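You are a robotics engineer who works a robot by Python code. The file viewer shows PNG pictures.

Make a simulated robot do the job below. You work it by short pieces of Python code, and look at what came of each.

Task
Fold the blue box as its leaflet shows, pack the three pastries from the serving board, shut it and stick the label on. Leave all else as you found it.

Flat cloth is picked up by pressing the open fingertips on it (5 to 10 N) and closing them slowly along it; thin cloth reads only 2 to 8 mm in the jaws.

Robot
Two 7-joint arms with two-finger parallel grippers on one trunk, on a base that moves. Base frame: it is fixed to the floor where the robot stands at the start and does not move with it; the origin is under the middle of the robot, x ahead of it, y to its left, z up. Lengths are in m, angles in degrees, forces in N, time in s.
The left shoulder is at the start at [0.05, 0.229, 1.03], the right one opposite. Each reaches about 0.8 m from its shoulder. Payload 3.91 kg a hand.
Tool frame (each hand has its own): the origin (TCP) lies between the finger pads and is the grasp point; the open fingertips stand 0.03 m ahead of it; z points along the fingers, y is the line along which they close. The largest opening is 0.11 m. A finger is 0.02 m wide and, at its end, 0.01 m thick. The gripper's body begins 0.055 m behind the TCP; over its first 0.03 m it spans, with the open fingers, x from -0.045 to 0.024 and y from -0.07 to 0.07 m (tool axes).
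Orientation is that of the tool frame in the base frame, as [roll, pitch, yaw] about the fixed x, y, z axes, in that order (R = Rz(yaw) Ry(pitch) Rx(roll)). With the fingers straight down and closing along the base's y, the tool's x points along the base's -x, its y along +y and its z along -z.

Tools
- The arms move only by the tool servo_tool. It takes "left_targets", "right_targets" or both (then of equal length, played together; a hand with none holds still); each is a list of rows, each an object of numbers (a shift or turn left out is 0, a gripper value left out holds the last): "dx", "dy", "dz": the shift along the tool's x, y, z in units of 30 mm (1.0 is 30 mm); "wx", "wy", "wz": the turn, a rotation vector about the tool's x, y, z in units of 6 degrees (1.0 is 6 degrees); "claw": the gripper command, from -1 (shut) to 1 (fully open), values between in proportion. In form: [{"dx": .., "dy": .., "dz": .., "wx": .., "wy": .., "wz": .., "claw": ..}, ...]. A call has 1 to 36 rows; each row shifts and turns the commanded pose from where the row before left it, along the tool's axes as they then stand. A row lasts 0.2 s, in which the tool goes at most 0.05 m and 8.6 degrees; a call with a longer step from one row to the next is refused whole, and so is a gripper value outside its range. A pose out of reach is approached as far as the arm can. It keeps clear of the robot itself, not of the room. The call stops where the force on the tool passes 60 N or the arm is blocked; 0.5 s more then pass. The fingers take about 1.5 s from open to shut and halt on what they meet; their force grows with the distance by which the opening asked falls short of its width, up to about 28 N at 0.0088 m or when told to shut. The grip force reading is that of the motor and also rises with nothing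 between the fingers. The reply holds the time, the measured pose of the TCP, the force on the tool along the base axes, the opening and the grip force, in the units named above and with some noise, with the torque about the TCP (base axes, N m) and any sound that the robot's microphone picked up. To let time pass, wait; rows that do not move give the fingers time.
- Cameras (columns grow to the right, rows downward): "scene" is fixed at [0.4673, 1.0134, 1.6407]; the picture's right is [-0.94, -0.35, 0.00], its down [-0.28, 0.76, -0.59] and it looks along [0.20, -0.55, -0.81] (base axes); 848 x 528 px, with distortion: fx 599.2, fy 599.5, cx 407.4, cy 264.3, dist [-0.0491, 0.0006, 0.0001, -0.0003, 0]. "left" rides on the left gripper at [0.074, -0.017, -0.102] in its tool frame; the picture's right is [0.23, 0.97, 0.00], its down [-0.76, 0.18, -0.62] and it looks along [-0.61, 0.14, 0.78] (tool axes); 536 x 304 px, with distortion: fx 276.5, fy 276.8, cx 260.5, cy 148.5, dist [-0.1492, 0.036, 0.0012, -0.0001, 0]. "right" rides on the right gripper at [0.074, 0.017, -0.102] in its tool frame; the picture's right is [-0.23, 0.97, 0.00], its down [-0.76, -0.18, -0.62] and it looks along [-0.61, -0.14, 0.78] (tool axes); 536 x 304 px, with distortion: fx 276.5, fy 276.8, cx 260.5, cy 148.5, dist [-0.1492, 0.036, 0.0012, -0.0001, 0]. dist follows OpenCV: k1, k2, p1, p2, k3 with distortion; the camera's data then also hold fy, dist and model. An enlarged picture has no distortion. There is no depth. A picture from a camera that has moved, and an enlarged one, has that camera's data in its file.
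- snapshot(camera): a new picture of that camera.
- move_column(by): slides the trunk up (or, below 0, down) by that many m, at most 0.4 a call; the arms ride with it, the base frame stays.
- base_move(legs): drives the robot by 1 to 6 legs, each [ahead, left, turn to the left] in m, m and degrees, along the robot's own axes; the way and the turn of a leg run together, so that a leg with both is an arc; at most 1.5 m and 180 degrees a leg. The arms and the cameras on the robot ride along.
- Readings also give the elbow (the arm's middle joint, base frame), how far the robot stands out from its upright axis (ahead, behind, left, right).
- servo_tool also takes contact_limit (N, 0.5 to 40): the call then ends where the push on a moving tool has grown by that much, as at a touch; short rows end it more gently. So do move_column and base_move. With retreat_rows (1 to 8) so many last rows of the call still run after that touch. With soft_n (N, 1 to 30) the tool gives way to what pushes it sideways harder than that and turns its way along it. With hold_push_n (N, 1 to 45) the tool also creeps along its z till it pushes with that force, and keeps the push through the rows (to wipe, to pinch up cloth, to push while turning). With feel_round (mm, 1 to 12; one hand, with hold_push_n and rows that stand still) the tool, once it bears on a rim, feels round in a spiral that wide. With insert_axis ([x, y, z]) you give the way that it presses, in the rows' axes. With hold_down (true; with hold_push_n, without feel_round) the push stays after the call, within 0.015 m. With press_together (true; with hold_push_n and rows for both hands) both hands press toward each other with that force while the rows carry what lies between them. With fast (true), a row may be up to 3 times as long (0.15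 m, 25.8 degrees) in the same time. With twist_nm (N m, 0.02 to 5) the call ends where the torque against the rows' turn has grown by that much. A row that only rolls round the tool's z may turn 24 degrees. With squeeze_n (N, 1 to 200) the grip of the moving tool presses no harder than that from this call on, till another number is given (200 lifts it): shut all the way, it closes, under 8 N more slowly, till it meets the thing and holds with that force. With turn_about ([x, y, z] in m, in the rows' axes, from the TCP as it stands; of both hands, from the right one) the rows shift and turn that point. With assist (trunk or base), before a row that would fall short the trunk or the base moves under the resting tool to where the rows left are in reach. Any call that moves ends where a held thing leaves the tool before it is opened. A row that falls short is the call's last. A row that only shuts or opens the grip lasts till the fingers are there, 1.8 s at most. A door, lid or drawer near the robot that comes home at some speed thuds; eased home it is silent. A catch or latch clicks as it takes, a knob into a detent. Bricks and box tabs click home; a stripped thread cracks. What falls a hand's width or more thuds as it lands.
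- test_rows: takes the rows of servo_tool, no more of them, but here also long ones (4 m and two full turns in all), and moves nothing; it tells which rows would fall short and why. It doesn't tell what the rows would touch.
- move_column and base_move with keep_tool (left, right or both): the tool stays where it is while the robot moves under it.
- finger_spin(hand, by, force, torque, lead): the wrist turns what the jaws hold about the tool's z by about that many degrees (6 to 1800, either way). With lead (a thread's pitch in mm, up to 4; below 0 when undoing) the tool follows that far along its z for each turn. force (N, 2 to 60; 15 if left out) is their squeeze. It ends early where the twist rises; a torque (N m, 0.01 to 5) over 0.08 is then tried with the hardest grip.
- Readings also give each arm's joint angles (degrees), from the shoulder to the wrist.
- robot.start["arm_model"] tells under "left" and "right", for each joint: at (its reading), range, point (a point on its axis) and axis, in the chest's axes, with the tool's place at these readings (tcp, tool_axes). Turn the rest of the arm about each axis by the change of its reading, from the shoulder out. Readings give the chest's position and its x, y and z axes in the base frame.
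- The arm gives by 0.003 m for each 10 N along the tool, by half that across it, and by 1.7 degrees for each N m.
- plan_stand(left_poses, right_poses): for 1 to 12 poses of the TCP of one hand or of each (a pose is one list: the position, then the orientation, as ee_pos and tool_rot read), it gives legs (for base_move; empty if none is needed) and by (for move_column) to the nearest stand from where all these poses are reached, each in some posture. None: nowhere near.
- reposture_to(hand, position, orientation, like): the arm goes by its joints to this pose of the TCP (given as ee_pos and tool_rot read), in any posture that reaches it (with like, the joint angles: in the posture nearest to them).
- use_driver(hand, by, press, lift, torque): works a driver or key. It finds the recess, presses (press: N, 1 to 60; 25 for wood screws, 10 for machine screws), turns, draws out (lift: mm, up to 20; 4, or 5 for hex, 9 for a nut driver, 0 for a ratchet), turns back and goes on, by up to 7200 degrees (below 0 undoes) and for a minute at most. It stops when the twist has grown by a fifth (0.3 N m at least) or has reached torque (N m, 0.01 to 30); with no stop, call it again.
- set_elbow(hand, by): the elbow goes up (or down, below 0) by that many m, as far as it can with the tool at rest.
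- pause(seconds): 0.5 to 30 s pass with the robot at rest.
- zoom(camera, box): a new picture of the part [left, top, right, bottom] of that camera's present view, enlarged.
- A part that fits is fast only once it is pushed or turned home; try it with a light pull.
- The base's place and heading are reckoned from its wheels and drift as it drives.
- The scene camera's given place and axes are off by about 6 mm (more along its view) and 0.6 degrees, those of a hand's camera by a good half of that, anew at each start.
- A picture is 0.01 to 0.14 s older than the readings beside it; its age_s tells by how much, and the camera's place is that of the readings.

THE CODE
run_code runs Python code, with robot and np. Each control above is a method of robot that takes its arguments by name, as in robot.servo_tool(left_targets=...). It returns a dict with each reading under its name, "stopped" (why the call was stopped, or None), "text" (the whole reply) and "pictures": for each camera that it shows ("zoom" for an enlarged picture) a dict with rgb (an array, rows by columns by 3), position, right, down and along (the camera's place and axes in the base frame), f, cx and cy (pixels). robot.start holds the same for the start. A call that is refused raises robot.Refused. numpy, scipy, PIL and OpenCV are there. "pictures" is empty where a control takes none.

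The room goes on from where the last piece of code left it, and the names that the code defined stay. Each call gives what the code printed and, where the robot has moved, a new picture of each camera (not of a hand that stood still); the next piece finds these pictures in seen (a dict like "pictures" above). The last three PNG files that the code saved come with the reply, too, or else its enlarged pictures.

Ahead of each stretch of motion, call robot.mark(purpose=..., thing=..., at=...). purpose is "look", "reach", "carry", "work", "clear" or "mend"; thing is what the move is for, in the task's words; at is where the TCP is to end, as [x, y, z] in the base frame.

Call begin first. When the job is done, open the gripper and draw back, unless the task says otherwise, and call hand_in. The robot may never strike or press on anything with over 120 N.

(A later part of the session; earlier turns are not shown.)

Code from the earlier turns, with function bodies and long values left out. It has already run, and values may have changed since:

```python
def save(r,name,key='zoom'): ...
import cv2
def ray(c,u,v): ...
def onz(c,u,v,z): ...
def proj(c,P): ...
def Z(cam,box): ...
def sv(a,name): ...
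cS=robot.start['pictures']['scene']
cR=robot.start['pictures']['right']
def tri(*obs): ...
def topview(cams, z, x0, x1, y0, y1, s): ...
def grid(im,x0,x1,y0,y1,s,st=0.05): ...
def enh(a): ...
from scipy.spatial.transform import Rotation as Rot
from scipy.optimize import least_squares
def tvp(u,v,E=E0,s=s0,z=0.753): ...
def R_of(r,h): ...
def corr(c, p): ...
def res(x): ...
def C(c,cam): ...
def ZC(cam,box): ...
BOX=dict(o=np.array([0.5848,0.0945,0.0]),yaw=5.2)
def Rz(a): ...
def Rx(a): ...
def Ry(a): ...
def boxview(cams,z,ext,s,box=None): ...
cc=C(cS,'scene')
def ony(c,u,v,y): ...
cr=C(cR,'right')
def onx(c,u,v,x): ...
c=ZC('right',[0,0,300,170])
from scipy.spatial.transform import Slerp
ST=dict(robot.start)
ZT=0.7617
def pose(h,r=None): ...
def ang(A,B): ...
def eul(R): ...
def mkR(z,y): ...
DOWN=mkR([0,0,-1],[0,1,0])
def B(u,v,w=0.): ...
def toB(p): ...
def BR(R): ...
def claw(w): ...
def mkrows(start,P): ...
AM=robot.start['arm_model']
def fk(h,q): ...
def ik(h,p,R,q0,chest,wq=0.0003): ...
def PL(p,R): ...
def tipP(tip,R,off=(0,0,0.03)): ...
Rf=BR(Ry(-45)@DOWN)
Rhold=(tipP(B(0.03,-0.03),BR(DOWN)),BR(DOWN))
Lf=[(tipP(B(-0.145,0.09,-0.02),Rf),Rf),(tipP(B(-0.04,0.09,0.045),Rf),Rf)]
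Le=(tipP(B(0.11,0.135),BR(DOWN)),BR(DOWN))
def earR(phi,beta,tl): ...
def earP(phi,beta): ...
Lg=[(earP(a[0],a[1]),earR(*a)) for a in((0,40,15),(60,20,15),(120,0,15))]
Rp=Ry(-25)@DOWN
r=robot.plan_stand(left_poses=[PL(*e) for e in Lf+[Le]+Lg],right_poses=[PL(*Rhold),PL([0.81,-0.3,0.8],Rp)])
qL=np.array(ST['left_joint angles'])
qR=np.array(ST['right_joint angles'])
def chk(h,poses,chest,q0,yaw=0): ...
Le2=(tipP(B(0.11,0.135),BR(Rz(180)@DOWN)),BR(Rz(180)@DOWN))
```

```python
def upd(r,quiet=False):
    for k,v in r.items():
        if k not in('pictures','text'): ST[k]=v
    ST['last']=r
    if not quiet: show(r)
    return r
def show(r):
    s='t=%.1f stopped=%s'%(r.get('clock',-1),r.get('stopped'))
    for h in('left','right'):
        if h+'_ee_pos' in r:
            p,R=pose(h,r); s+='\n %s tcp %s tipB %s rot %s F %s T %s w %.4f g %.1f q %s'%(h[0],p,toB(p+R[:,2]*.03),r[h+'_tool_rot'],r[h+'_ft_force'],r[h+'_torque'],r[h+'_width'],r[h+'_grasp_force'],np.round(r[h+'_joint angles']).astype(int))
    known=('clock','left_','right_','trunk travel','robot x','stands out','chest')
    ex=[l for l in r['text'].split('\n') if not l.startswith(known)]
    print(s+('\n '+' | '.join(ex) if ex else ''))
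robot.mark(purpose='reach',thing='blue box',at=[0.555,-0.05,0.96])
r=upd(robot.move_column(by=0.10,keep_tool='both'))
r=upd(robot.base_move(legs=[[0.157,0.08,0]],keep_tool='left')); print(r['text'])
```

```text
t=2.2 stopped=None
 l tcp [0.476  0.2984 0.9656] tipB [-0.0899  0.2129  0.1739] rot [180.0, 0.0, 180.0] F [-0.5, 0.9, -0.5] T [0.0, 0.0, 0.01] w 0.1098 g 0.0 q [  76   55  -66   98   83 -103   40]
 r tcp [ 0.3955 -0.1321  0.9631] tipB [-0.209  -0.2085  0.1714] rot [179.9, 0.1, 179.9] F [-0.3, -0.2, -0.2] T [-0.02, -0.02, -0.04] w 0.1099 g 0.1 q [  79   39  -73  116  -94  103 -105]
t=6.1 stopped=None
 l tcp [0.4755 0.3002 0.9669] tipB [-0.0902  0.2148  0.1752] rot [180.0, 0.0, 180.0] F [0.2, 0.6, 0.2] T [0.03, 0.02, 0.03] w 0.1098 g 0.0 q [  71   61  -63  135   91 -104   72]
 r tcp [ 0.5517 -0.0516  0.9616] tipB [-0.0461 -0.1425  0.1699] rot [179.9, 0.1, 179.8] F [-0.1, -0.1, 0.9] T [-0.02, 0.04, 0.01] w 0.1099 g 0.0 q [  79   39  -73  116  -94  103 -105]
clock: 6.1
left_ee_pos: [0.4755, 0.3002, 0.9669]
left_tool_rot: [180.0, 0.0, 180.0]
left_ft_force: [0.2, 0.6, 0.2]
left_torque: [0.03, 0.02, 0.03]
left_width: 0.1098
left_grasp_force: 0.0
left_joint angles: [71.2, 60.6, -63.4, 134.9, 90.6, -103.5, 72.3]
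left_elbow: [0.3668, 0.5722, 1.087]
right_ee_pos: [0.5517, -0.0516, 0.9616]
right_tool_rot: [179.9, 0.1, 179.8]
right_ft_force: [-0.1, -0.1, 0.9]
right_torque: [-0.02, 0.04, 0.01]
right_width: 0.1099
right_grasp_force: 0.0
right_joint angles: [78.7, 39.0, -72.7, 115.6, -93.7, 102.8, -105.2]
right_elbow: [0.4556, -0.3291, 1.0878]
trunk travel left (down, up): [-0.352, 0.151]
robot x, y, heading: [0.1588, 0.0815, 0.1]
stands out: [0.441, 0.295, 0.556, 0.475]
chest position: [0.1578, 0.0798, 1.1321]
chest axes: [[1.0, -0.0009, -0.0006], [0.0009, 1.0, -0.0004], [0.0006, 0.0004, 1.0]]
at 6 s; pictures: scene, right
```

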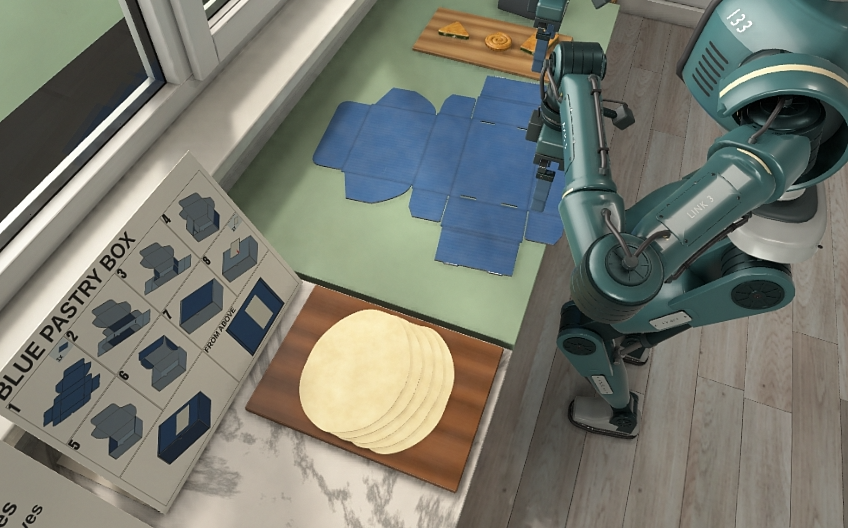

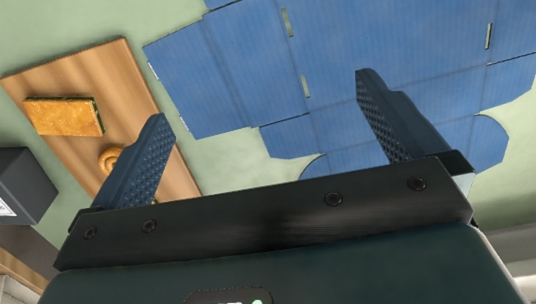

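```python
def snap(cam): return C(robot.snapshot(camera=cam)['pictures'][cam],cam)
def tilesof(cam,x0,y0,x1,y1,w=134):
    h=int(w*304/536) if cam!='scene' else int(w*528/848)
    xs=np.linspace(x0,x1-w,max(1,int(np.ceil((x1-x0-w)/(w*.85)))+1)); ys=np.linspace(y0,y1-h,max(1,int(np.ceil((y1-y0-h)/(h*.85)))+1))
    return [ZC(cam,[a,b,a+w,b+h]) for a in xs for b in ys]
FLAT=[[(-.077,-.1205),(.077,-.1205),(.077,.1205),(-.077,.1205),(-.077,-.1205)]]
for s_ in(1,-1):
    FLAT+=[[(.078,s_*.1205),(.078,s_*.1975),(.074,s_*.1975),(.071,s_*.279),(-.071,s_*.279),(-.074,s_*.1975),(-.078,s_*.1975),(-.078,s_*.1205)]]
    for t_ in(1,-1):
        FLAT+=[[(t_*.025,s_*.112),(t_*.057,s_*.112),(t_*.057,s_*.1165),(t_*.025,s_*.1165),(t_*.025,s_*.112)]]
        FLAT+=[[(t_*.080,s_*.1175),(t_*.080,s_*.186),(t_*.084,s_*.190),(t_*.136,s_*.190),(t_*.1485,s_*.166),(t_*.152,s_*.1175)]]
def drawflat(im,ext,s):
    im=np.ascontiguousarray(im.astype(np.uint8))
    for L in FLAT:
        for u,v in L: cv2.circle(im,(int(round((ext[3]-v)/s)),int(round((ext[1]-u)/s))),2,(255,0,0),-1)
    return im
c2L=snap('left'); c2R=snap('right')
t2L=tilesof('left',0,0,360,200); t2R=tilesof('right',0,0,536,220)
E1=(-0.10,0.17,-0.30,0.30)
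sv(np.vstack([drawflat(enh(boxview([c2L]+t2L,ZT,E1,.0004)),E1,.0004),drawflat(enh(boxview([c2R]+t2R,ZT,E1,.0004)),E1,.0004)]),'a.png')
lab0=ZC('right',[0,130,130,250]); sv(lab0['rgb'],'b.png')
```

```text
at 6 s; pictures: a.png, b.png
```

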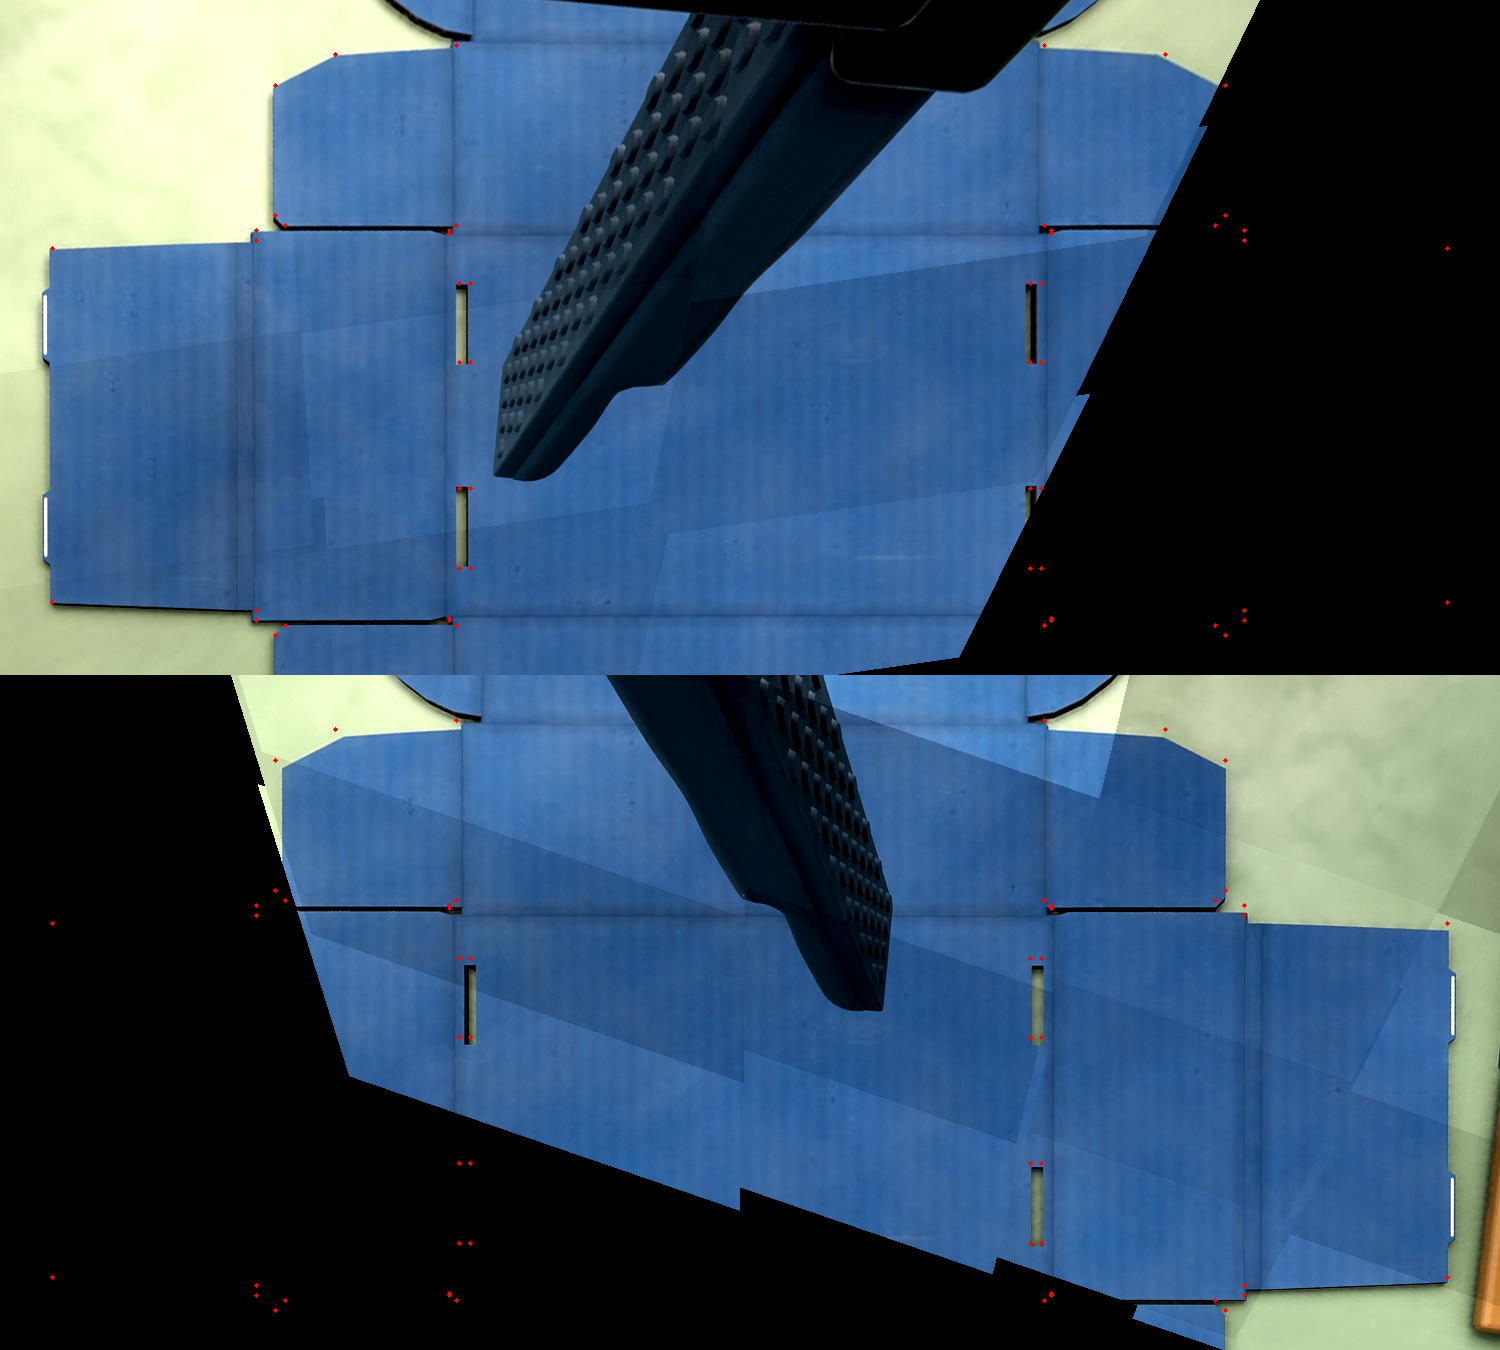

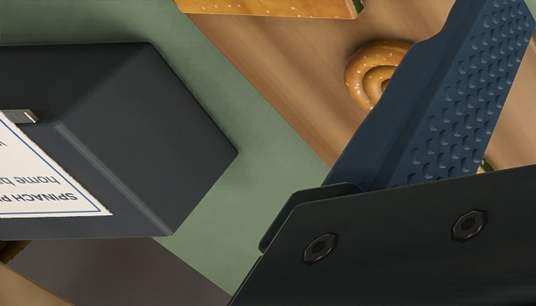

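```python
from scipy.interpolate import PchipInterpolator, CubicSpline
def plen(W,step,astep):
    return np.array([max(np.linalg.norm(b[0]-a[0])/step,ang(a[1],b[1])/astep,1e-3) for a,b in zip(W[:-1],W[1:])])
def path(start,wps,step=0.035,astep=7.,n=None,ease=True,w0=None):
    W=[start]+list(wps); d=plen(W,step,astep); s=np.concatenate([[0],np.cumsum(d)])
    nn=n or max(1,int(np.ceil(s[-1]+(1.0 if ease else 0))))
    f=PchipInterpolator(s,np.array([w[0] for w in W])) if len(W)>2 else (lambda t:W[0][0]+(W[1][0]-W[0][0])*t/s[-1])
    sl=Slerp(s,Rot.from_matrix([w[1] for w in W]))
    wt=np.ones(nn)
    if ease and nn>=3: wt[0]=.55; wt[-1]=.45
    ts=np.cumsum(wt)/wt.sum()*s[-1]; ts[-1]=s[-1]
    out=[]
    for t in ts:
        k=min(np.searchsorted(s,t-1e-9),len(W)-1); g=W[k][2] if len(W[k])>2 else None
        out.append((np.array(f(t)),sl(t).as_matrix(),g))
    return out
def nrows(start,wps,step=0.035,astep=7.): return int(np.ceil(plen([start]+list(wps),step,astep).sum()+1))
def test(h,P,start=None):
    r=robot.test_rows(**{h+'_targets':mkrows(start or pose(h),P)}); print(h,len(P),r['text'].replace('\n',' | ')); return r
def servo(L=None,R=None,quiet=False,sL=None,sR=None,**kw):
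    a={}
    if L is not None and R is not None:
        L=list(L);R=list(R)
        while len(L)<len(R): L.append(L[-1])
        while len(R)<len(L): R.append(R[-1])
    if L is not None: a['left_targets']=mkrows(sL or pose('left'),L)
    if R is not None: a['right_targets']=mkrows(sR or pose('right'),R)
    r=upd(robot.servo_tool(**a,**kw),quiet)
    for h,P in(('left',L),('right',R)):
        if P is not None:
            CMD[h]=(P[-1][0].copy(),P[-1][1].copy())
            if not quiet: print('  miss',h,((pose(h)[0]-P[-1][0])*1000).round(1),'mm %.1f deg'%ang(pose(h)[1],P[-1][1]))
    return r
CMD={}
def mk(purpose,thing,p): robot.mark(purpose=purpose,thing=thing,at=[round(float(v),3) for v in p])
Rf=BR(Rz(-25)@Ry(-42)@DOWN); zf=Rz(-BOX['yaw'])@Rf[:,2]; print(zf, Rz(-BOX['yaw'])@Rf)
Kc=np.array([-0.0095,0.009,0.029]); 
phs=np.degrees(np.arctan2(-zf[2],zf[0])); prj=np.hypot(zf[0],zf[2]); print('flat at',phs)
def frontpose(phi,v=0.10,dep=0.016):
    e=np.array([-np.cos(np.radians(phi)),0,np.sin(np.radians(phi))]); nrm=np.array([np.sin(np.radians(phi)),0,np.cos(np.radians(phi))])
    hp=np.array([-0.077,0,-0.00125])-nrm*0.00125
    if phi<phs:
        q=hp+e*0.077+zf*dep; q[1]=v
    else:
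        q=hp+e*(0.077-dep*prj); q[1]=v
    return (tipP(B(*q),Rf,Kc),Rf)
p0=frontpose(0)[0]; print('corner',toB(p0+Rf@Kc))
pre=(p0+np.array([-0.004,0,-0.008])-Rf[:,2]*0.045,Rf,0.0); under=(p0+np.array([-0.002,0,-0.008]),Rf,0.0)
PLpre=path(pose('left'),[pre])
Rh=(tipP(B(0.025,-0.03,0.010),BR(DOWN)),BR(DOWN),0.11)
test('left',PLpre+[under]+[frontpose(a) for a in range(0,131,10)]); test('right',path(pose('right'),[Rh]))
```

```text
[ 0.6064 -0.2828 -0.7431] [[-0.6735  0.4226  0.6064]
 [ 0.3141  0.9063 -0.2828]
 [-0.6691  0.     -0.7431]]
flat at 50.78406917597437
corner [-0.1443  0.1    -0.0144]
left 23 left hand would fall short: row 2, 3, 4, 5, 6, 7, 8 (row 2: joint 4 at its end (1 is at the shoulder); short by 0.009 m and 2.0 degrees; another posture of the arm reaches the last pose; with assist the robot looks for a place from which the rows are in reach)
right 7 every row is in reach
at 6 s; pictures: scene
```

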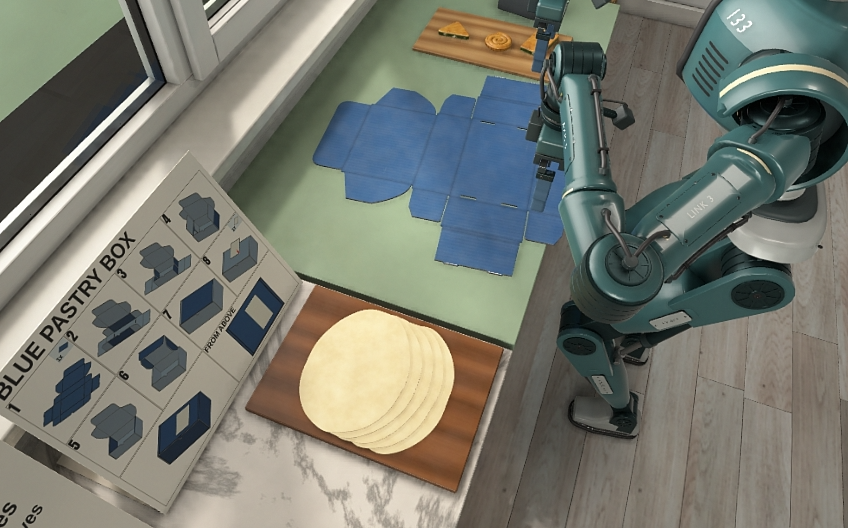

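```python
def setRf(yaw,tilt):
    global Rf,zf,phs,prj
    Rf=BR(Rz(yaw)@Ry(-tilt)@DOWN); zf=Rz(-BOX['yaw'])@Rf[:,2]; phs=np.degrees(np.arctan2(-zf[2],zf[0])); prj=np.hypot(zf[0],zf[2])
for yaw,tilt in((-10,36),(-20,36)):
    setRf(yaw,tilt); p0=frontpose(0)[0]; print(yaw,tilt,'corner',toB(p0+Rf@Kc),phs)
    pre=(p0+np.array([-0.004,0,-0.008])-Rf[:,2]*0.04,Rf,0.0); under=(p0+np.array([-0.002,0,-0.008]),Rf,0.0)
    Rm=BR(Rz(yaw/2)@Ry(-12)@DOWN)
    PLpre=path(pose('left'),[(tipP(B(-0.135,0.15,0.075),Rm),Rm,0.0),pre])
    test('left',PLpre+[under]+[frontpose(a) for a in range(0,131,10)])
```

```text
-10 36 corner [-0.1447  0.1    -0.0154] 54.4161011003906
left 24 left hand would fall short: row 4, 5, 6, 7, 8, 9 (row 4: joint 4 at its end (1 is at the shoulder); short by 0.021 m and 2.0 degrees; another posture of the arm reaches the last pose; with assist the robot looks for a place from which the rows are in reach)
-20 36 corner [-0.1452  0.1    -0.0154] 55.67760499010656
left 24 left hand would fall short: row 4, 5, 6, 7, 8, 9 (row 4: joint 4 at its end (1 is at the shoulder); short by 0.028 m and 3.0 degrees; another posture of the arm reaches the last pose; with assist the robot looks for a place from which the rows are in reach)
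at 6 s; pictures: scene
```

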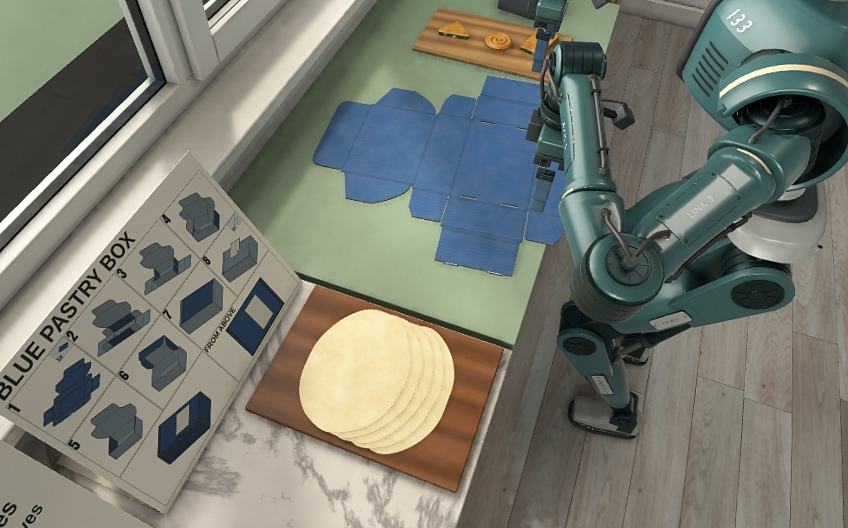

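```python
def wd(h,P):
    sh=np.array(ST['chest position'])+np.array(ST['chest axes']).T@np.array([0.05,0.229 if h=='left' else -0.229,0])
    return np.array([np.linalg.norm(e[0]-e[1][:,2]*0.19-sh) for e in P]).round(3)
for yaw,tilt in((0,36),(8,38)):
    setRf(yaw,tilt); Kc=np.array([-0.0095,0.0,0.029]); p0=frontpose(0,0.09)[0]; print(yaw,tilt,'corner',toB(p0+Rf@Kc),phs)
    R1=BR(Rz(yaw/2)@Ry(-4)@DOWN); R2=BR(Rz(yaw)@Ry(-20)@DOWN)
    under=(p0+np.array([-0.003,0,-0.006]),Rf,0.0)
    PLpre=path(pose('left'),[(tipP(B(-0.165,0.10,0.06),R1),R1,0.0),(tipP(B(-0.176,0.09,0.0),R2),R2,0.0),under],step=.03,astep=6)
    P=PLpre+[frontpose(a,0.09) for a in range(0,131,10)]
    print(wd('left',P)); test('left',P)
print([toB(e[0]+e[1]@Kc).round(3) for e in PLpre[-5:]])
```

```text
0 36 corner [-0.1446  0.09   -0.0154] 54.00000000000001
[0.261 0.25  0.244 0.241 0.242 0.244 0.245 0.242 0.246 0.253 0.263 0.275 0.28  0.276 0.266 0.257 0.25  0.246 0.243 0.243 0.244 0.248 0.253 0.26  0.267 0.275
 0.284]
left 27 left hand would fall short: row 10, 11, 12 (row 10: the arm would meet the robot's body; short by 0.011 m and 4.0 degrees; another posture of the arm reaches the last pose; with assist the robot looks for a place from which the rows are in reach)
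8 38 corner [-0.1442  0.09   -0.0151] 52.2715173064254
[0.261 0.25  0.243 0.241 0.242 0.245 0.245 0.246 0.254 0.263 0.274 0.288 0.294 0.29  0.281 0.272 0.265 0.26  0.257 0.257 0.258 0.261 0.266 0.272 0.279 0.287
 0.295]
left 27 left hand would fall short: row 11, 12 (row 11: the arm would meet the robot's body; short by 0.012 m and 6.0 degrees; another posture of the arm reaches the last pose; with assist the robot looks for a place from which the rows are in reach)
[array([-0.168,  0.091,  0.01 ]), array([-0.166,  0.091, -0.003]), array([-0.16 ,  0.091, -0.013]), array([-0.152,  0.091, -0.02 ]), array([-0.147,  0.09 , -0.021])]
at 6 s; pictures: scene
```

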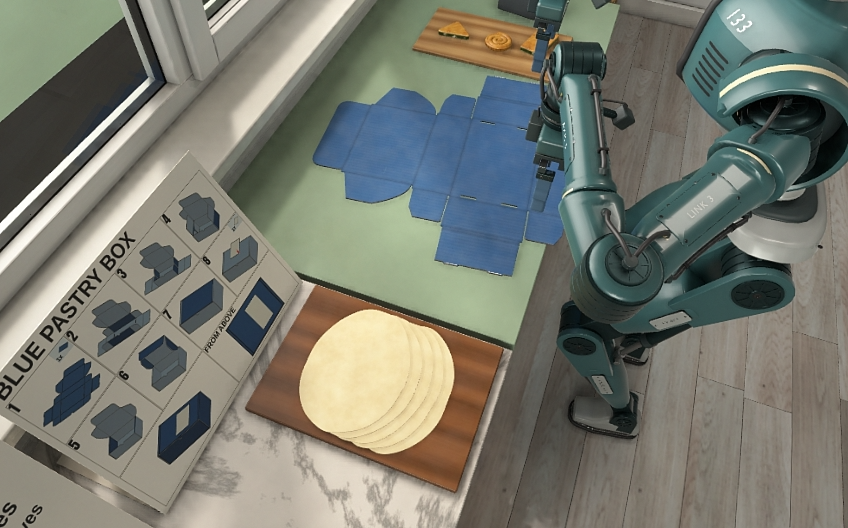

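```python
for yaw,tilt in((0,30),):
    setRf(yaw,tilt); Kc=np.array([-0.0095,0.0,0.029]); p0=frontpose(0,0.095)[0]; print(yaw,tilt,'corner',toB(p0+Rf@Kc),phs)
    R1=BR(Rz(yaw/2)@Ry(-4)@DOWN); R2=BR(Rz(yaw)@Ry(-18)@DOWN)
    under=(p0+np.array([-0.002,0,-0.005]),Rf,0.0)
    PLpre=path(pose('left'),[(tipP(B(-0.166,0.105,0.06),R1),R1,0.0),(tipP(B(-0.175,0.095,0.0),R2),R2,0.0),under],step=.03,astep=6)
    P=PLpre+[frontpose(a,0.095) for a in range(0,131,10)]
    print(wd('left',P)); test('left',P)
print([toB(e[0]+e[1]@Kc).round(3) for e in PLpre[-6:]])
```

```text
0 30 corner [-0.146   0.095  -0.0164] 60.00000000000001
[0.26  0.249 0.241 0.238 0.238 0.24  0.242 0.241 0.247 0.255 0.267 0.272 0.269 0.26  0.252 0.245 0.241 0.24  0.241 0.244 0.248 0.254 0.261 0.269 0.278 0.287]
left 26 left hand would fall short: row 10 (row 10: the arm would meet the robot's body; short by 0.005 m and 2.0 degrees; another posture of the arm reaches the last pose; with assist the robot looks for a place from which the rows are in reach)
[array([-0.158,  0.104,  0.057]), array([-0.164,  0.098,  0.033]), array([-0.167,  0.095,  0.009]), array([-0.163,  0.095, -0.006]), array([-0.154,  0.095, -0.018]), array([-0.148,  0.095, -0.021])]
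at 6 s; pictures: scene
```

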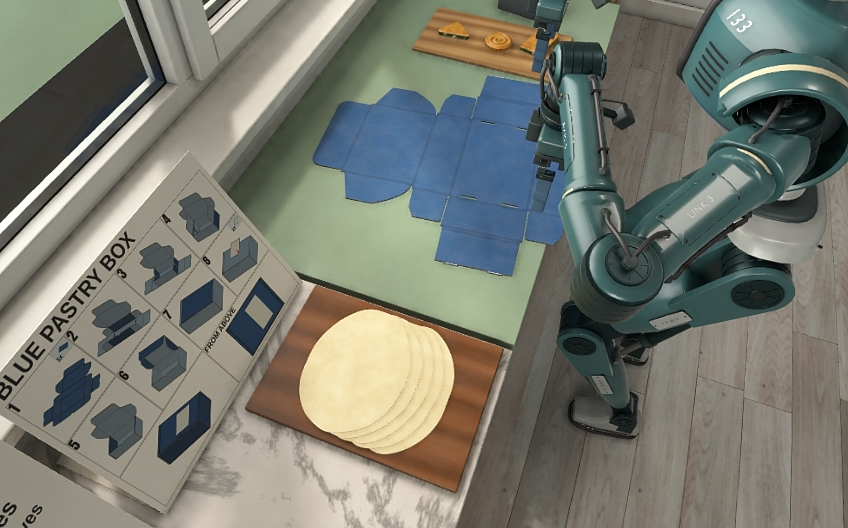

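```python
setRf(0,28); p0=frontpose(0,0.097)[0]
R1=BR(Ry(-3)@DOWN); R2=BR(Ry(-12)@DOWN)
under=(p0+np.array([-0.003,0,-0.004]),Rf,0.0)
PLpre=path(pose('left'),[(tipP(B(-0.164,0.11,0.06),R1),R1,0.0),(tipP(B(-0.173,0.097,-0.004),R2),R2,0.0),under],step=.03,astep=6)
t=test('left',PLpre+[frontpose(a,0.097) for a in range(0,131,10)])
print([toB(e[0]+e[1]@Kc).round(3) for e in PLpre[-6:]])
if 'every row' in t['text']:
    PR=path(pose('right'),[Rh],n=len(PLpre))
    mk('reach','blue box front wall',under[0])
    servo(L=PLpre,R=PR)
```

```text
left 26 every row is in reach
[array([-0.158,  0.105,  0.045]), array([-0.163,  0.099,  0.014]), array([-0.163,  0.097, -0.005]), array([-0.159,  0.097, -0.015]), array([-0.153,  0.097, -0.021]), array([-0.149,  0.097, -0.021])]
t=9.2 stopped=None
 l tcp [0.4037 0.1762 0.7626] tipB [-0.1588  0.0977 -0.0256] rot [-179.9, 28.1, -174.7] F [0.0, 0.0, -0.1] T [-0.03, -0.04, 0.03] w 0.0000 g 22.0 q [  48   31 -108  135   11 -102  112]
 r tcp [0.6126 0.0654 0.8028] tipB [ 0.0251 -0.0317  0.0111] rot [-179.6, 0.1, -174.7] F [-0.3, 0.8, 0.1] T [-0.05, 0.01, 0.0] w 0.1099 g 0.1 q [  70   15  -88   84 -109   85 -115]
 left joints allow a turn about the tool's z of: [0.0, -90.0] | right joints allow a turn about the tool's z of: [310.0, -60.0]
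  miss left [-1.5  0.4  0.4] mm 0.1 deg
  miss right [ 0.2 -1.5  1.1] mm 0.4 deg
at 9 s; pictures: scene, right, left
```

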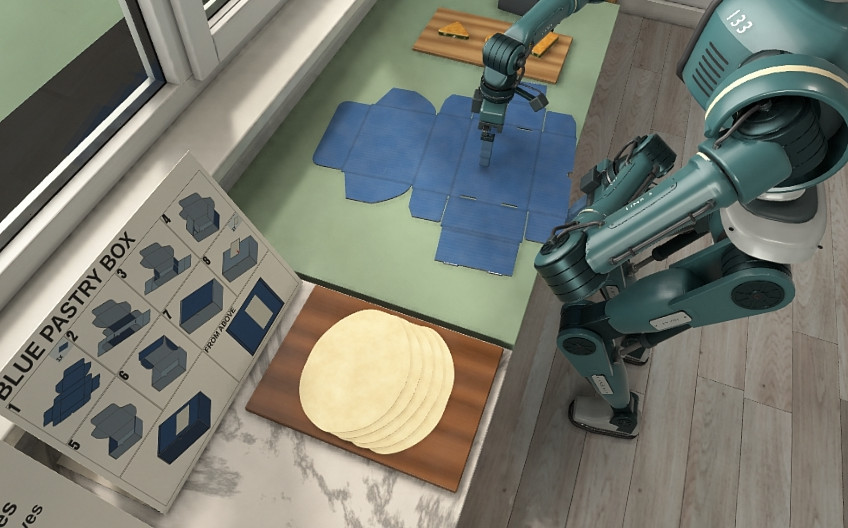

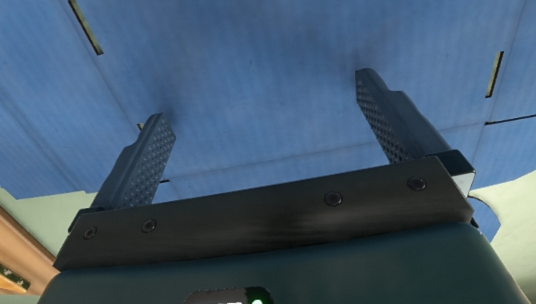

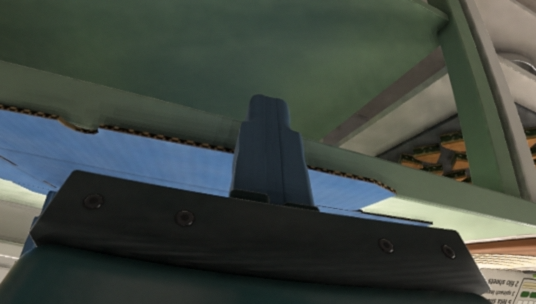

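```python
mk('work','blue box floor',tipP(B(0.025,-0.03,0),BR(DOWN)))
r=upd(robot.servo_tool(right_targets=[{} for _ in range(7)],hold_push_n=14,hold_down=True))
```

```text
t=10.7 stopped=None
 l tcp [0.4046 0.1734 0.7624] tipB [-0.1581  0.0949 -0.0257] rot [-179.9, 28.3, -174.6] F [0.1, -0.1, -0.3] T [-0.01, 0.01, -0.04] w 0.0000 g 21.7 q [  48   31 -108  135   11 -102  112]
 r tcp [0.6114 0.0653 0.7929] tipB [ 0.0239 -0.0314  0.0012] rot [179.9, 0.2, -174.5] F [-0.3, -1.9, 11.9] T [0.08, 0.08, 0.0] w 0.1093 g 0.0 q [  69   14  -89   83 -110   84 -116]
 right joints allow a turn about the tool's z of: [310.0, -60.0]
at 11 s; pictures: scene, right
```

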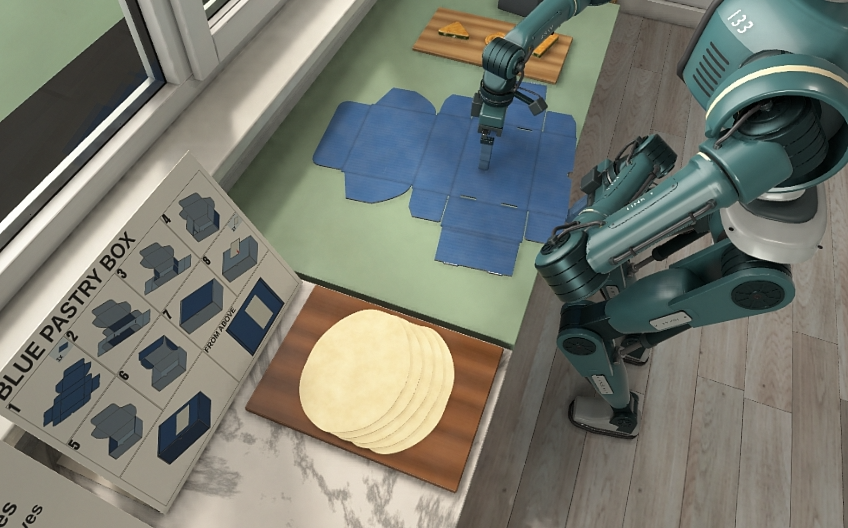

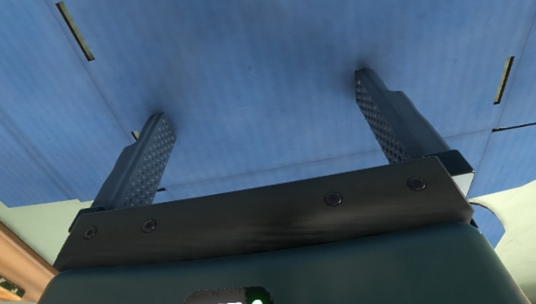

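```python
ZT=0.763
P=[frontpose(a,0.097) for a in (0,6,14,23,32,41,50,59,68,77,86,95,103,109,112,112,112,112)]
mk('work','blue box front wall',P[-1][0])
r=servo(L=P)
z=ZC('scene',[430,80,620,260]); sv(z['rgb'],'a.png')
```

```text
t=14.4 stopped=None
 l tcp [0.497  0.1848 0.8407] tipB [-0.0654  0.0979  0.0511] rot [179.7, 27.5, -175.4] F [-3.9, -0.3, -0.9] T [-0.01, 0.1, 0.0] w 0.0000 g 21.7 q [ 60  36 -91 134  32 -99  99]
 r tcp [0.6131 0.0668 0.7925] tipB [ 0.0258 -0.0302 -0.0005] rot [-180.0, 0.2, -175.3] F [1.5, -0.1, 13.1] T [-0.01, -0.01, -0.31] w 0.1094 g 0.1 q [  69   14  -89   83 -110   83 -115]
 left joints allow a turn about the tool's z of: [320.0, -140.0]
  miss left [-2.   0.7  0.8] mm 0.7 deg
at 14 s; pictures: scene, left, a.png
```

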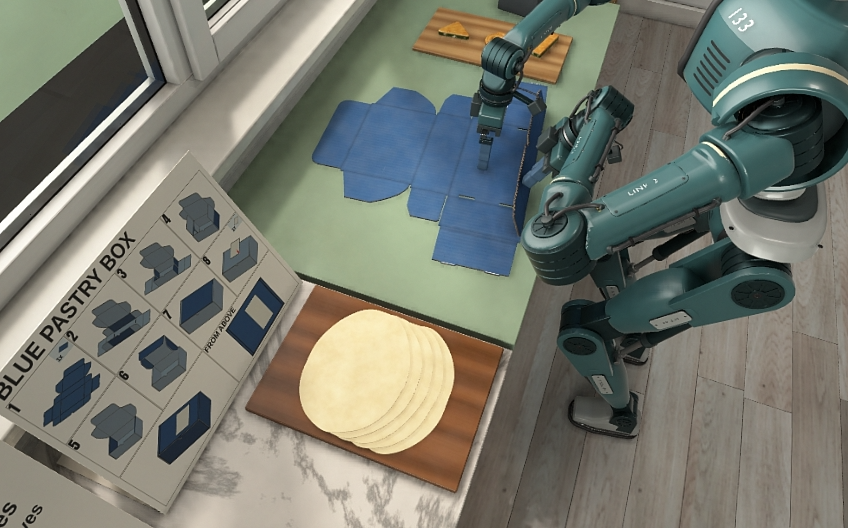

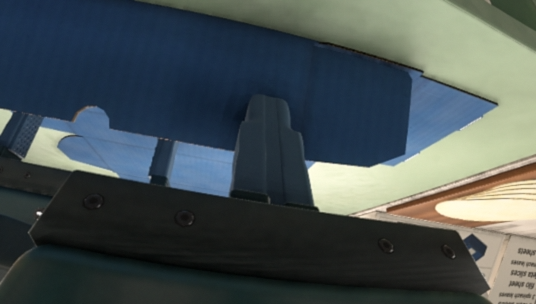

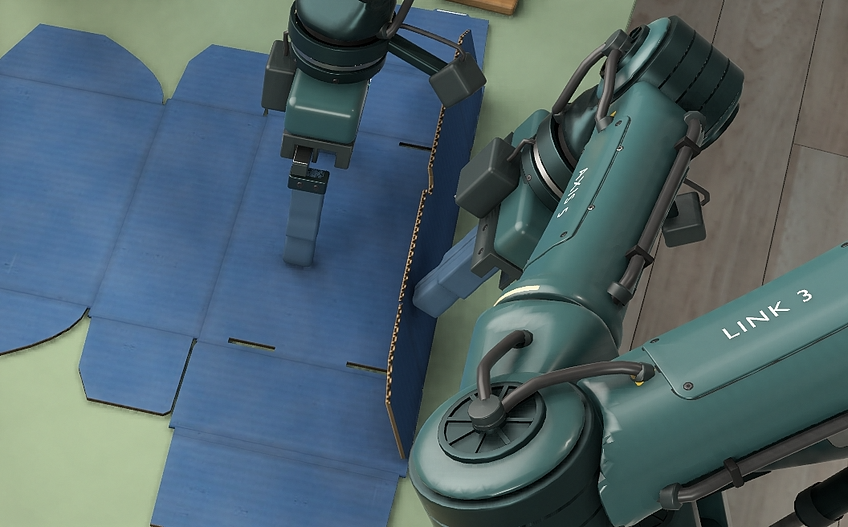

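```python
zA=z
P=[frontpose(a,0.097) for a in (106,97,88,79,72)]
mk('clear','blue box front wall',P[-1][0])
r=servo(L=P)
zB=ZC('scene',[430,80,620,260]); 
A=dict(F=0,K=0,FL=0,FR=0,KL=0,KR=0,SL=0,SR=0,PL=0,PR=0,IL=0,IR=0,LID=0,T=0,DL=0,DR=0)
def hinge(p,axis,a):
    R=Rot.from_rotvec(np.asarray(axis,float)*np.radians(a)).as_matrix(); T=np.eye(4); T[:3,:3]=R; p=np.asarray(p,float); T[:3,3]=p-R@p; return T
HZ=-0.0015
def frames(A):
    T={'base':np.eye(4)}
    T['F']=hinge((-.077,0,HZ),(0,1,0),A['F']); T['K']=hinge((.077,0,HZ),(0,-1,0),A['K'])
    T['LID']=T['K']@hinge((.1545,0,HZ),(0,-1,0),A['LID']); T['T']=T['LID']@hinge((.3045,0,HZ),(0,-1,0),A['T'])
    for n,s in(('L',1),('R',-1)):
        T['F'+n]=T['F']@hinge((0,s*.1175,HZ),(s,0,0),A['F'+n]); T['K'+n]=T['K']@hinge((0,s*.1175,HZ),(s,0,0),A['K'+n])
        T['S'+n]=hinge((0,s*.1205,HZ),(s,0,0),A['S'+n]); T['P'+n]=T['S'+n]@hinge((0,s*.1975,HZ),(s,0,0),A['P'+n]); T['I'+n]=T['P'+n]@hinge((0,s*.2045,HZ),(s,0,0),A['I'+n])
        T['D'+n]=T['LID']@hinge((0,s*.1095,HZ),(s,0,0),A['D'+n])
    return T
def rect(a,b,c,d): return [(a,c),(b,c),(b,d),(a,d)]
OUT={'base':rect(-.077,.077,-.1205,.1205),'F':rect(-.154,-.077,-.118,.118),'K':rect(.077,.1545,-.118,.118),'LID':rect(.1545,.3045,-.1095,.1095),
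 'T':[(.3045,-.105),(.353,-.105),(.369,-.098),(.376,-.082),(.376,.082),(.369,.098),(.353,.105),(.3045,.105)]}
for n,s in(('L',1),('R',-1)):
    for w_,t in(('F',-1),('K',1)): OUT[w_+n]=[(t*.080,s*.1175),(t*.080,s*.186),(t*.084,s*.190),(t*.136,s*.190),(t*.1485,s*.166),(t*.152,s*.1175)]
    OUT['S'+n]=rect(-.078,.078,s*.1205,s*.1975); OUT['P'+n]=rect(-.074,.074,s*.1975,s*.2045)
    OUT['I'+n]=[(-.074,s*.2045),(-.071,s*.279),(-.055,s*.279),(-.053,s*.283),(-.028,s*.283),(-.026,s*.279),(.026,s*.279),(.028,s*.283),(.053,s*.283),(.055,s*.279),(.071,s*.279),(.074,s*.2045)]
    OUT['D'+n]=[(.157,s*.1095),(.160,s*.123),(.168,s*.138),(.185,s*.155),(.220,s*.1775),(.273,s*.1775),(.298,s*.1095)]
def PB(panel,u,v,w=0.,A_=None): return (frames(A_ or A)[panel]@np.array([u,v,w,1.]))[:3]
def PW(panel,u,v,w=0.,A_=None): return B(*PB(panel,u,v,w,A_))
def overlay(c,A_=None,only=None,sc=1,gain=1.25):
    im=np.clip(np.asarray(c['rgb']).astype(float)*gain,0,255).astype(np.uint8)
    if sc!=1: im=cv2.resize(im,None,fx=sc,fy=sc,interpolation=cv2.INTER_CUBIC)
    im=np.ascontiguousarray(im); T=frames(A_ or A)
    for k,L in OUT.items():
        if only and k not in only: continue
        Q=np.array([B(*(T[k]@np.array([u,v,HZ,1]))[:3]) for u,v in L+L[:1]])
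        for a,b in zip(Q[:-1],Q[1:]):
            n=max(2,int(np.linalg.norm(a-b)/0.004)); X=np.linspace(a,b,n)
            X=X[(X-c['position'])@c['along']>0.02]
            if not len(X): continue
            for q in (proj(c,X)+.5)*sc-.5:
                if abs(q).max()<5000: cv2.circle(im,(int(round(q[0])),int(round(q[1]))),1,(255,40,40),-1)
    return im
sv(overlay(zA,dict(A,F=110),sc=1.5),'a.png'); sv(overlay(zB,dict(A,F=90),sc=1.5),'b.png')
```

```text
t=16.5 stopped=None
 l tcp [0.4614 0.1789 0.8396] tipB [-0.101   0.0952  0.0502] rot [-179.9, 28.3, -174.8] F [-0.8, 0.1, -0.6] T [-0.02, 0.04, 0.04] w 0.0000 g 22.0 q [  58   34  -94  140   29 -104  105]
 r tcp [0.6131 0.0668 0.7925] tipB [ 0.0258 -0.0302 -0.0005] rot [-180.0, 0.2, -175.3] F [0.9, -0.1, 13.5] T [-0.04, -0.01, -0.29] w 0.1094 g 0.0 q [  69   14  -89   83 -110   84 -115]
 left joints allow a turn about the tool's z of: [330.0, -130.0]
  miss left [ 3.9 -1.4 -0.9] mm 0.3 deg
at 17 s; pictures: scene, left, a.png, b.png
```

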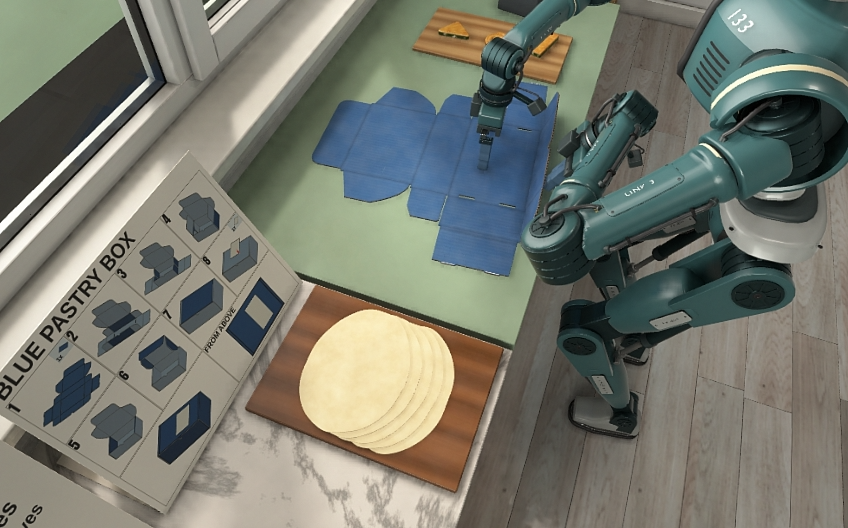

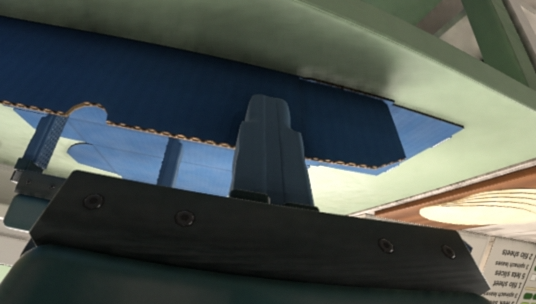

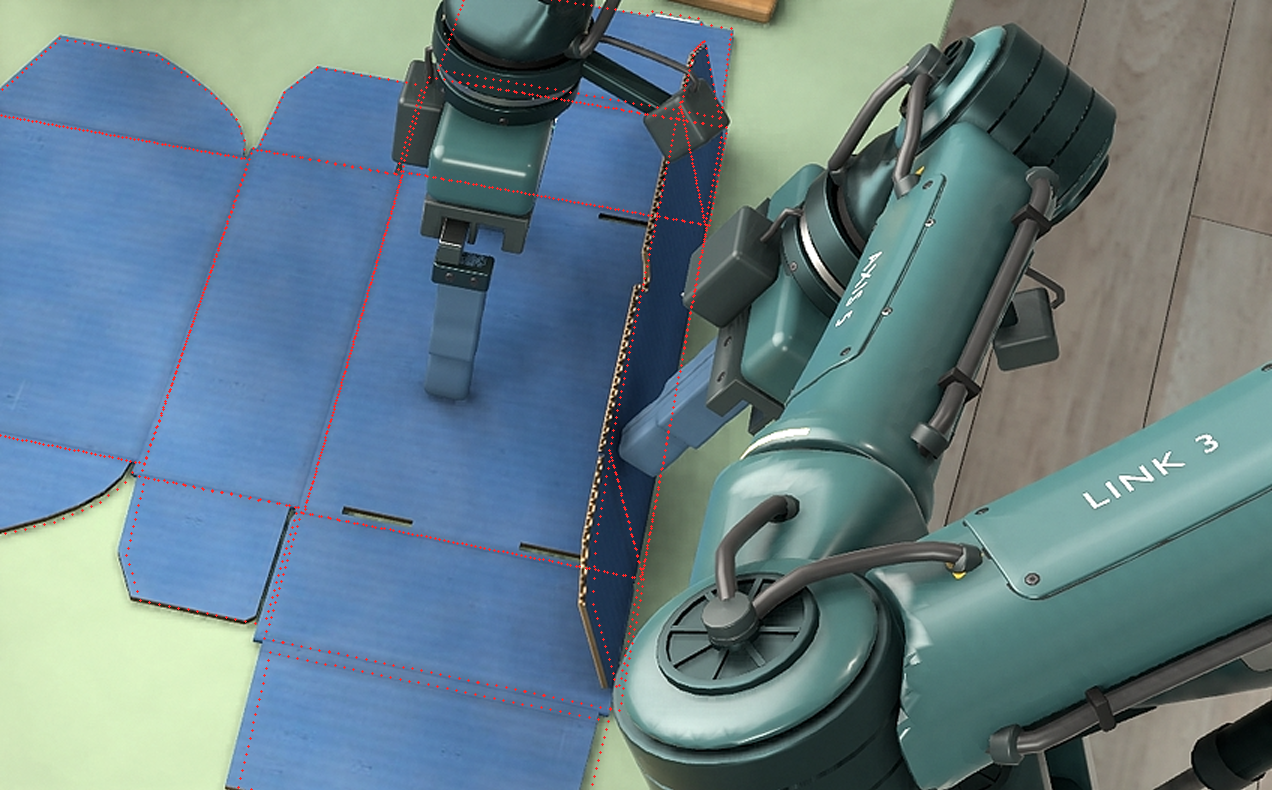

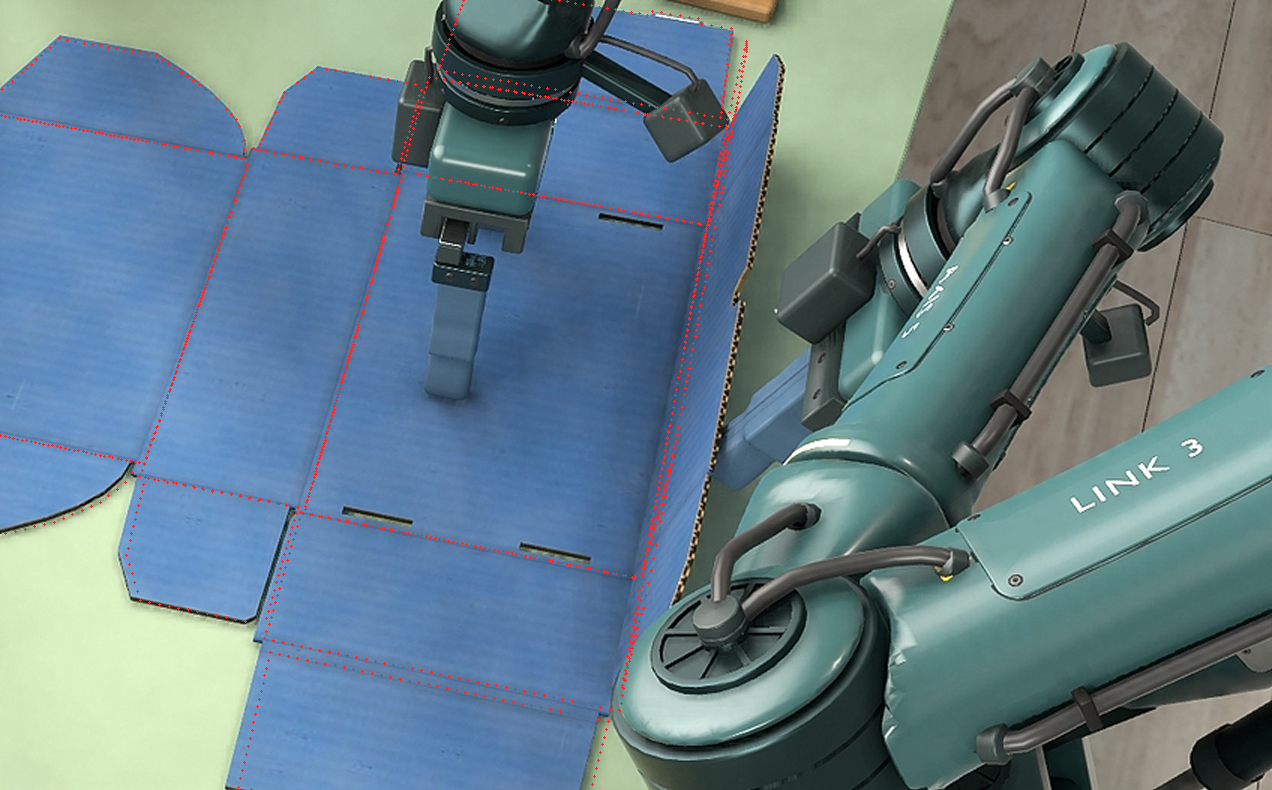

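```python
r=upd(robot.pause(seconds=1.5))
def fit(obs,free,boxfree=True,verbose=True,sc=1):
    # obs: (cam,(px,py),panel,(u,v,w))
    o0=BOX['o'].copy(); y0=BOX['yaw']; nb=3 if boxfree else 0
    def ap(x):
        if boxfree: BOX['o']=o0+[x[0]*1e-3,x[1]*1e-3,0]; BOX['yaw']=y0+x[2]
        return dict(A,**{k:x[nb+i] for i,k in enumerate(free)})
    def f(x):
        A_=ap(x); r=[]
        for c,px,pn,q in obs:
            X=PW(pn,*q,A_=A_); r+=list((proj(c,X)[0]-(np.array(px)+.5)/sc+.5)*np.linalg.norm(X-c['position'])/c['f']*1000)
        return np.array(r+[(x[nb+i]-A[k])*0.003 for i,k in enumerate(free)])
    s=least_squares(f,np.array([0.]*nb+[float(A[k]) for k in free]),diff_step=None,x_scale=1.); A.update(ap(s.x))
    if verbose: print('box',BOX['o'],round(BOX['yaw'],2),{k:round(A[k],1) for k in free},'res mm',s.fun[:2*len(obs)].round(1))
A['F']=75
fit([(zB,(343,507),'base',(.057,.112,0)),(zB,(412,520),'base',(.025,.112,0)),(zB,(521,543),'base',(-.025,.112,0)),(zB,(591,557),'base',(-.057,.112,0)),
     (zB,(599,213),'base',(-.025,-.1165,0)),(zB,(663,224),'base',(-.057,-.1165,0)),(zB,(61,37),'DR',(.273,-.1775,0)),(zB,(318,67),'KR',(.136,-.19,0)),(zB,(733,30),'IR',(-.071,-.279,0)),
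     (zB,(741,303),'F',(-.154,.0105,HZ)),(zB,(749,268),'F',(-.154,-.0105,HZ)),(zB,(778,55),'FR',(-.136,-.19,HZ))],['F'],sc=1.5)
```

```text
t=18.0 stopped=None
 l tcp [0.4616 0.1789 0.8396] tipB [-0.1008  0.0952  0.0502] rot [-179.9, 28.3, -174.8] F [-1.4, -0.4, -1.4] T [-0.02, 0.04, 0.01] w 0.0000 g 21.5 q [  58   34  -94  139   29 -104  105]
 r tcp [0.6131 0.0668 0.7925] tipB [ 0.0258 -0.0302 -0.0005] rot [-180.0, 0.2, -175.3] F [0.3, -0.1, 13.1] T [0.02, 0.0, -0.29] w 0.1094 g 0.0 q [  69   14  -89   83 -110   84 -115]
box [0.5866 0.0972 0.    ] 4.53 {'F': np.float64(74.7)} res mm [-0.2 -0.1 -0.1  0.4 -0.   0.   0.2  0.2  0.6 -0.1  0.5  0.3 -0.6 -0.9 -0.3 -0.6  0.2  0.2  0.8 -0.6 -0.3  1.1 -0.8 -0.2]
at 18 s; pictures: scene
```

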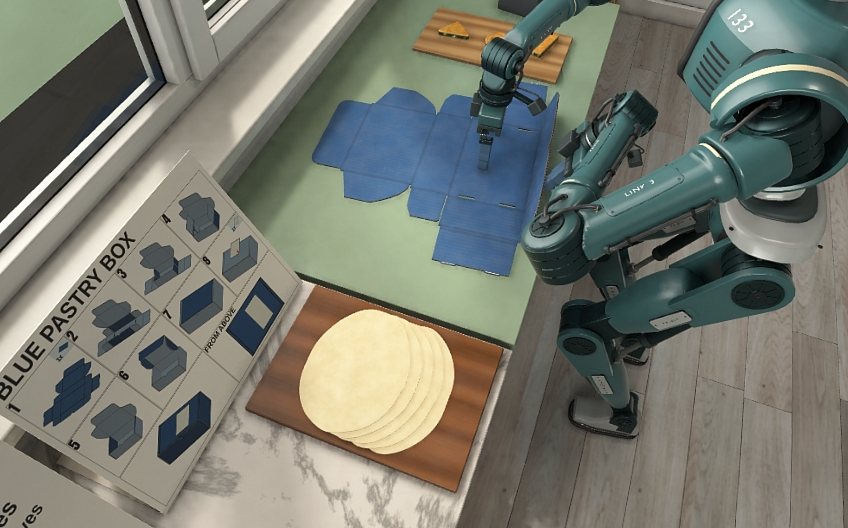

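```python
setRf(0,28)
P=[frontpose(a,0.097) for a in (80,90,100,110,120,129,137,143,147)]
P+= [P[-1]]*5
t=test('left',P)
if 'every row' in t['text']:
    mk('work','blue box front wall',P[-1][0])
    r=servo(L=P)
    zA=ZC('scene',[430,80,620,260]); sv(overlay(zA,dict(A,F=145),sc=1.5),'a.png')
```

```text
left 14 every row is in reach
t=20.9 stopped=None
 l tcp [0.5272 0.1917 0.8196] tipB [-0.0376  0.0989  0.0301] rot [-179.9, 28.1, -175.3] F [-8.5, 0.2, 7.3] T [0.03, 0.01, 0.04] w 0.0000 g 22.2 q [ 60  38 -92 128  31 -91  96]
 r tcp [0.6132 0.0668 0.7925] tipB [ 0.0243 -0.0324 -0.0005] rot [-180.0, 0.3, -175.4] F [1.5, -0.5, 14.3] T [-0.01, 0.01, -0.35] w 0.1094 g 0.1 q [  69   14  -89   83 -110   83 -115]
 left joints allow a turn about the tool's z of: [310.0, -140.0]
  miss left [-3.3  1.7  2.4] mm 0.2 deg
at 21 s; pictures: scene, left, a.png
```

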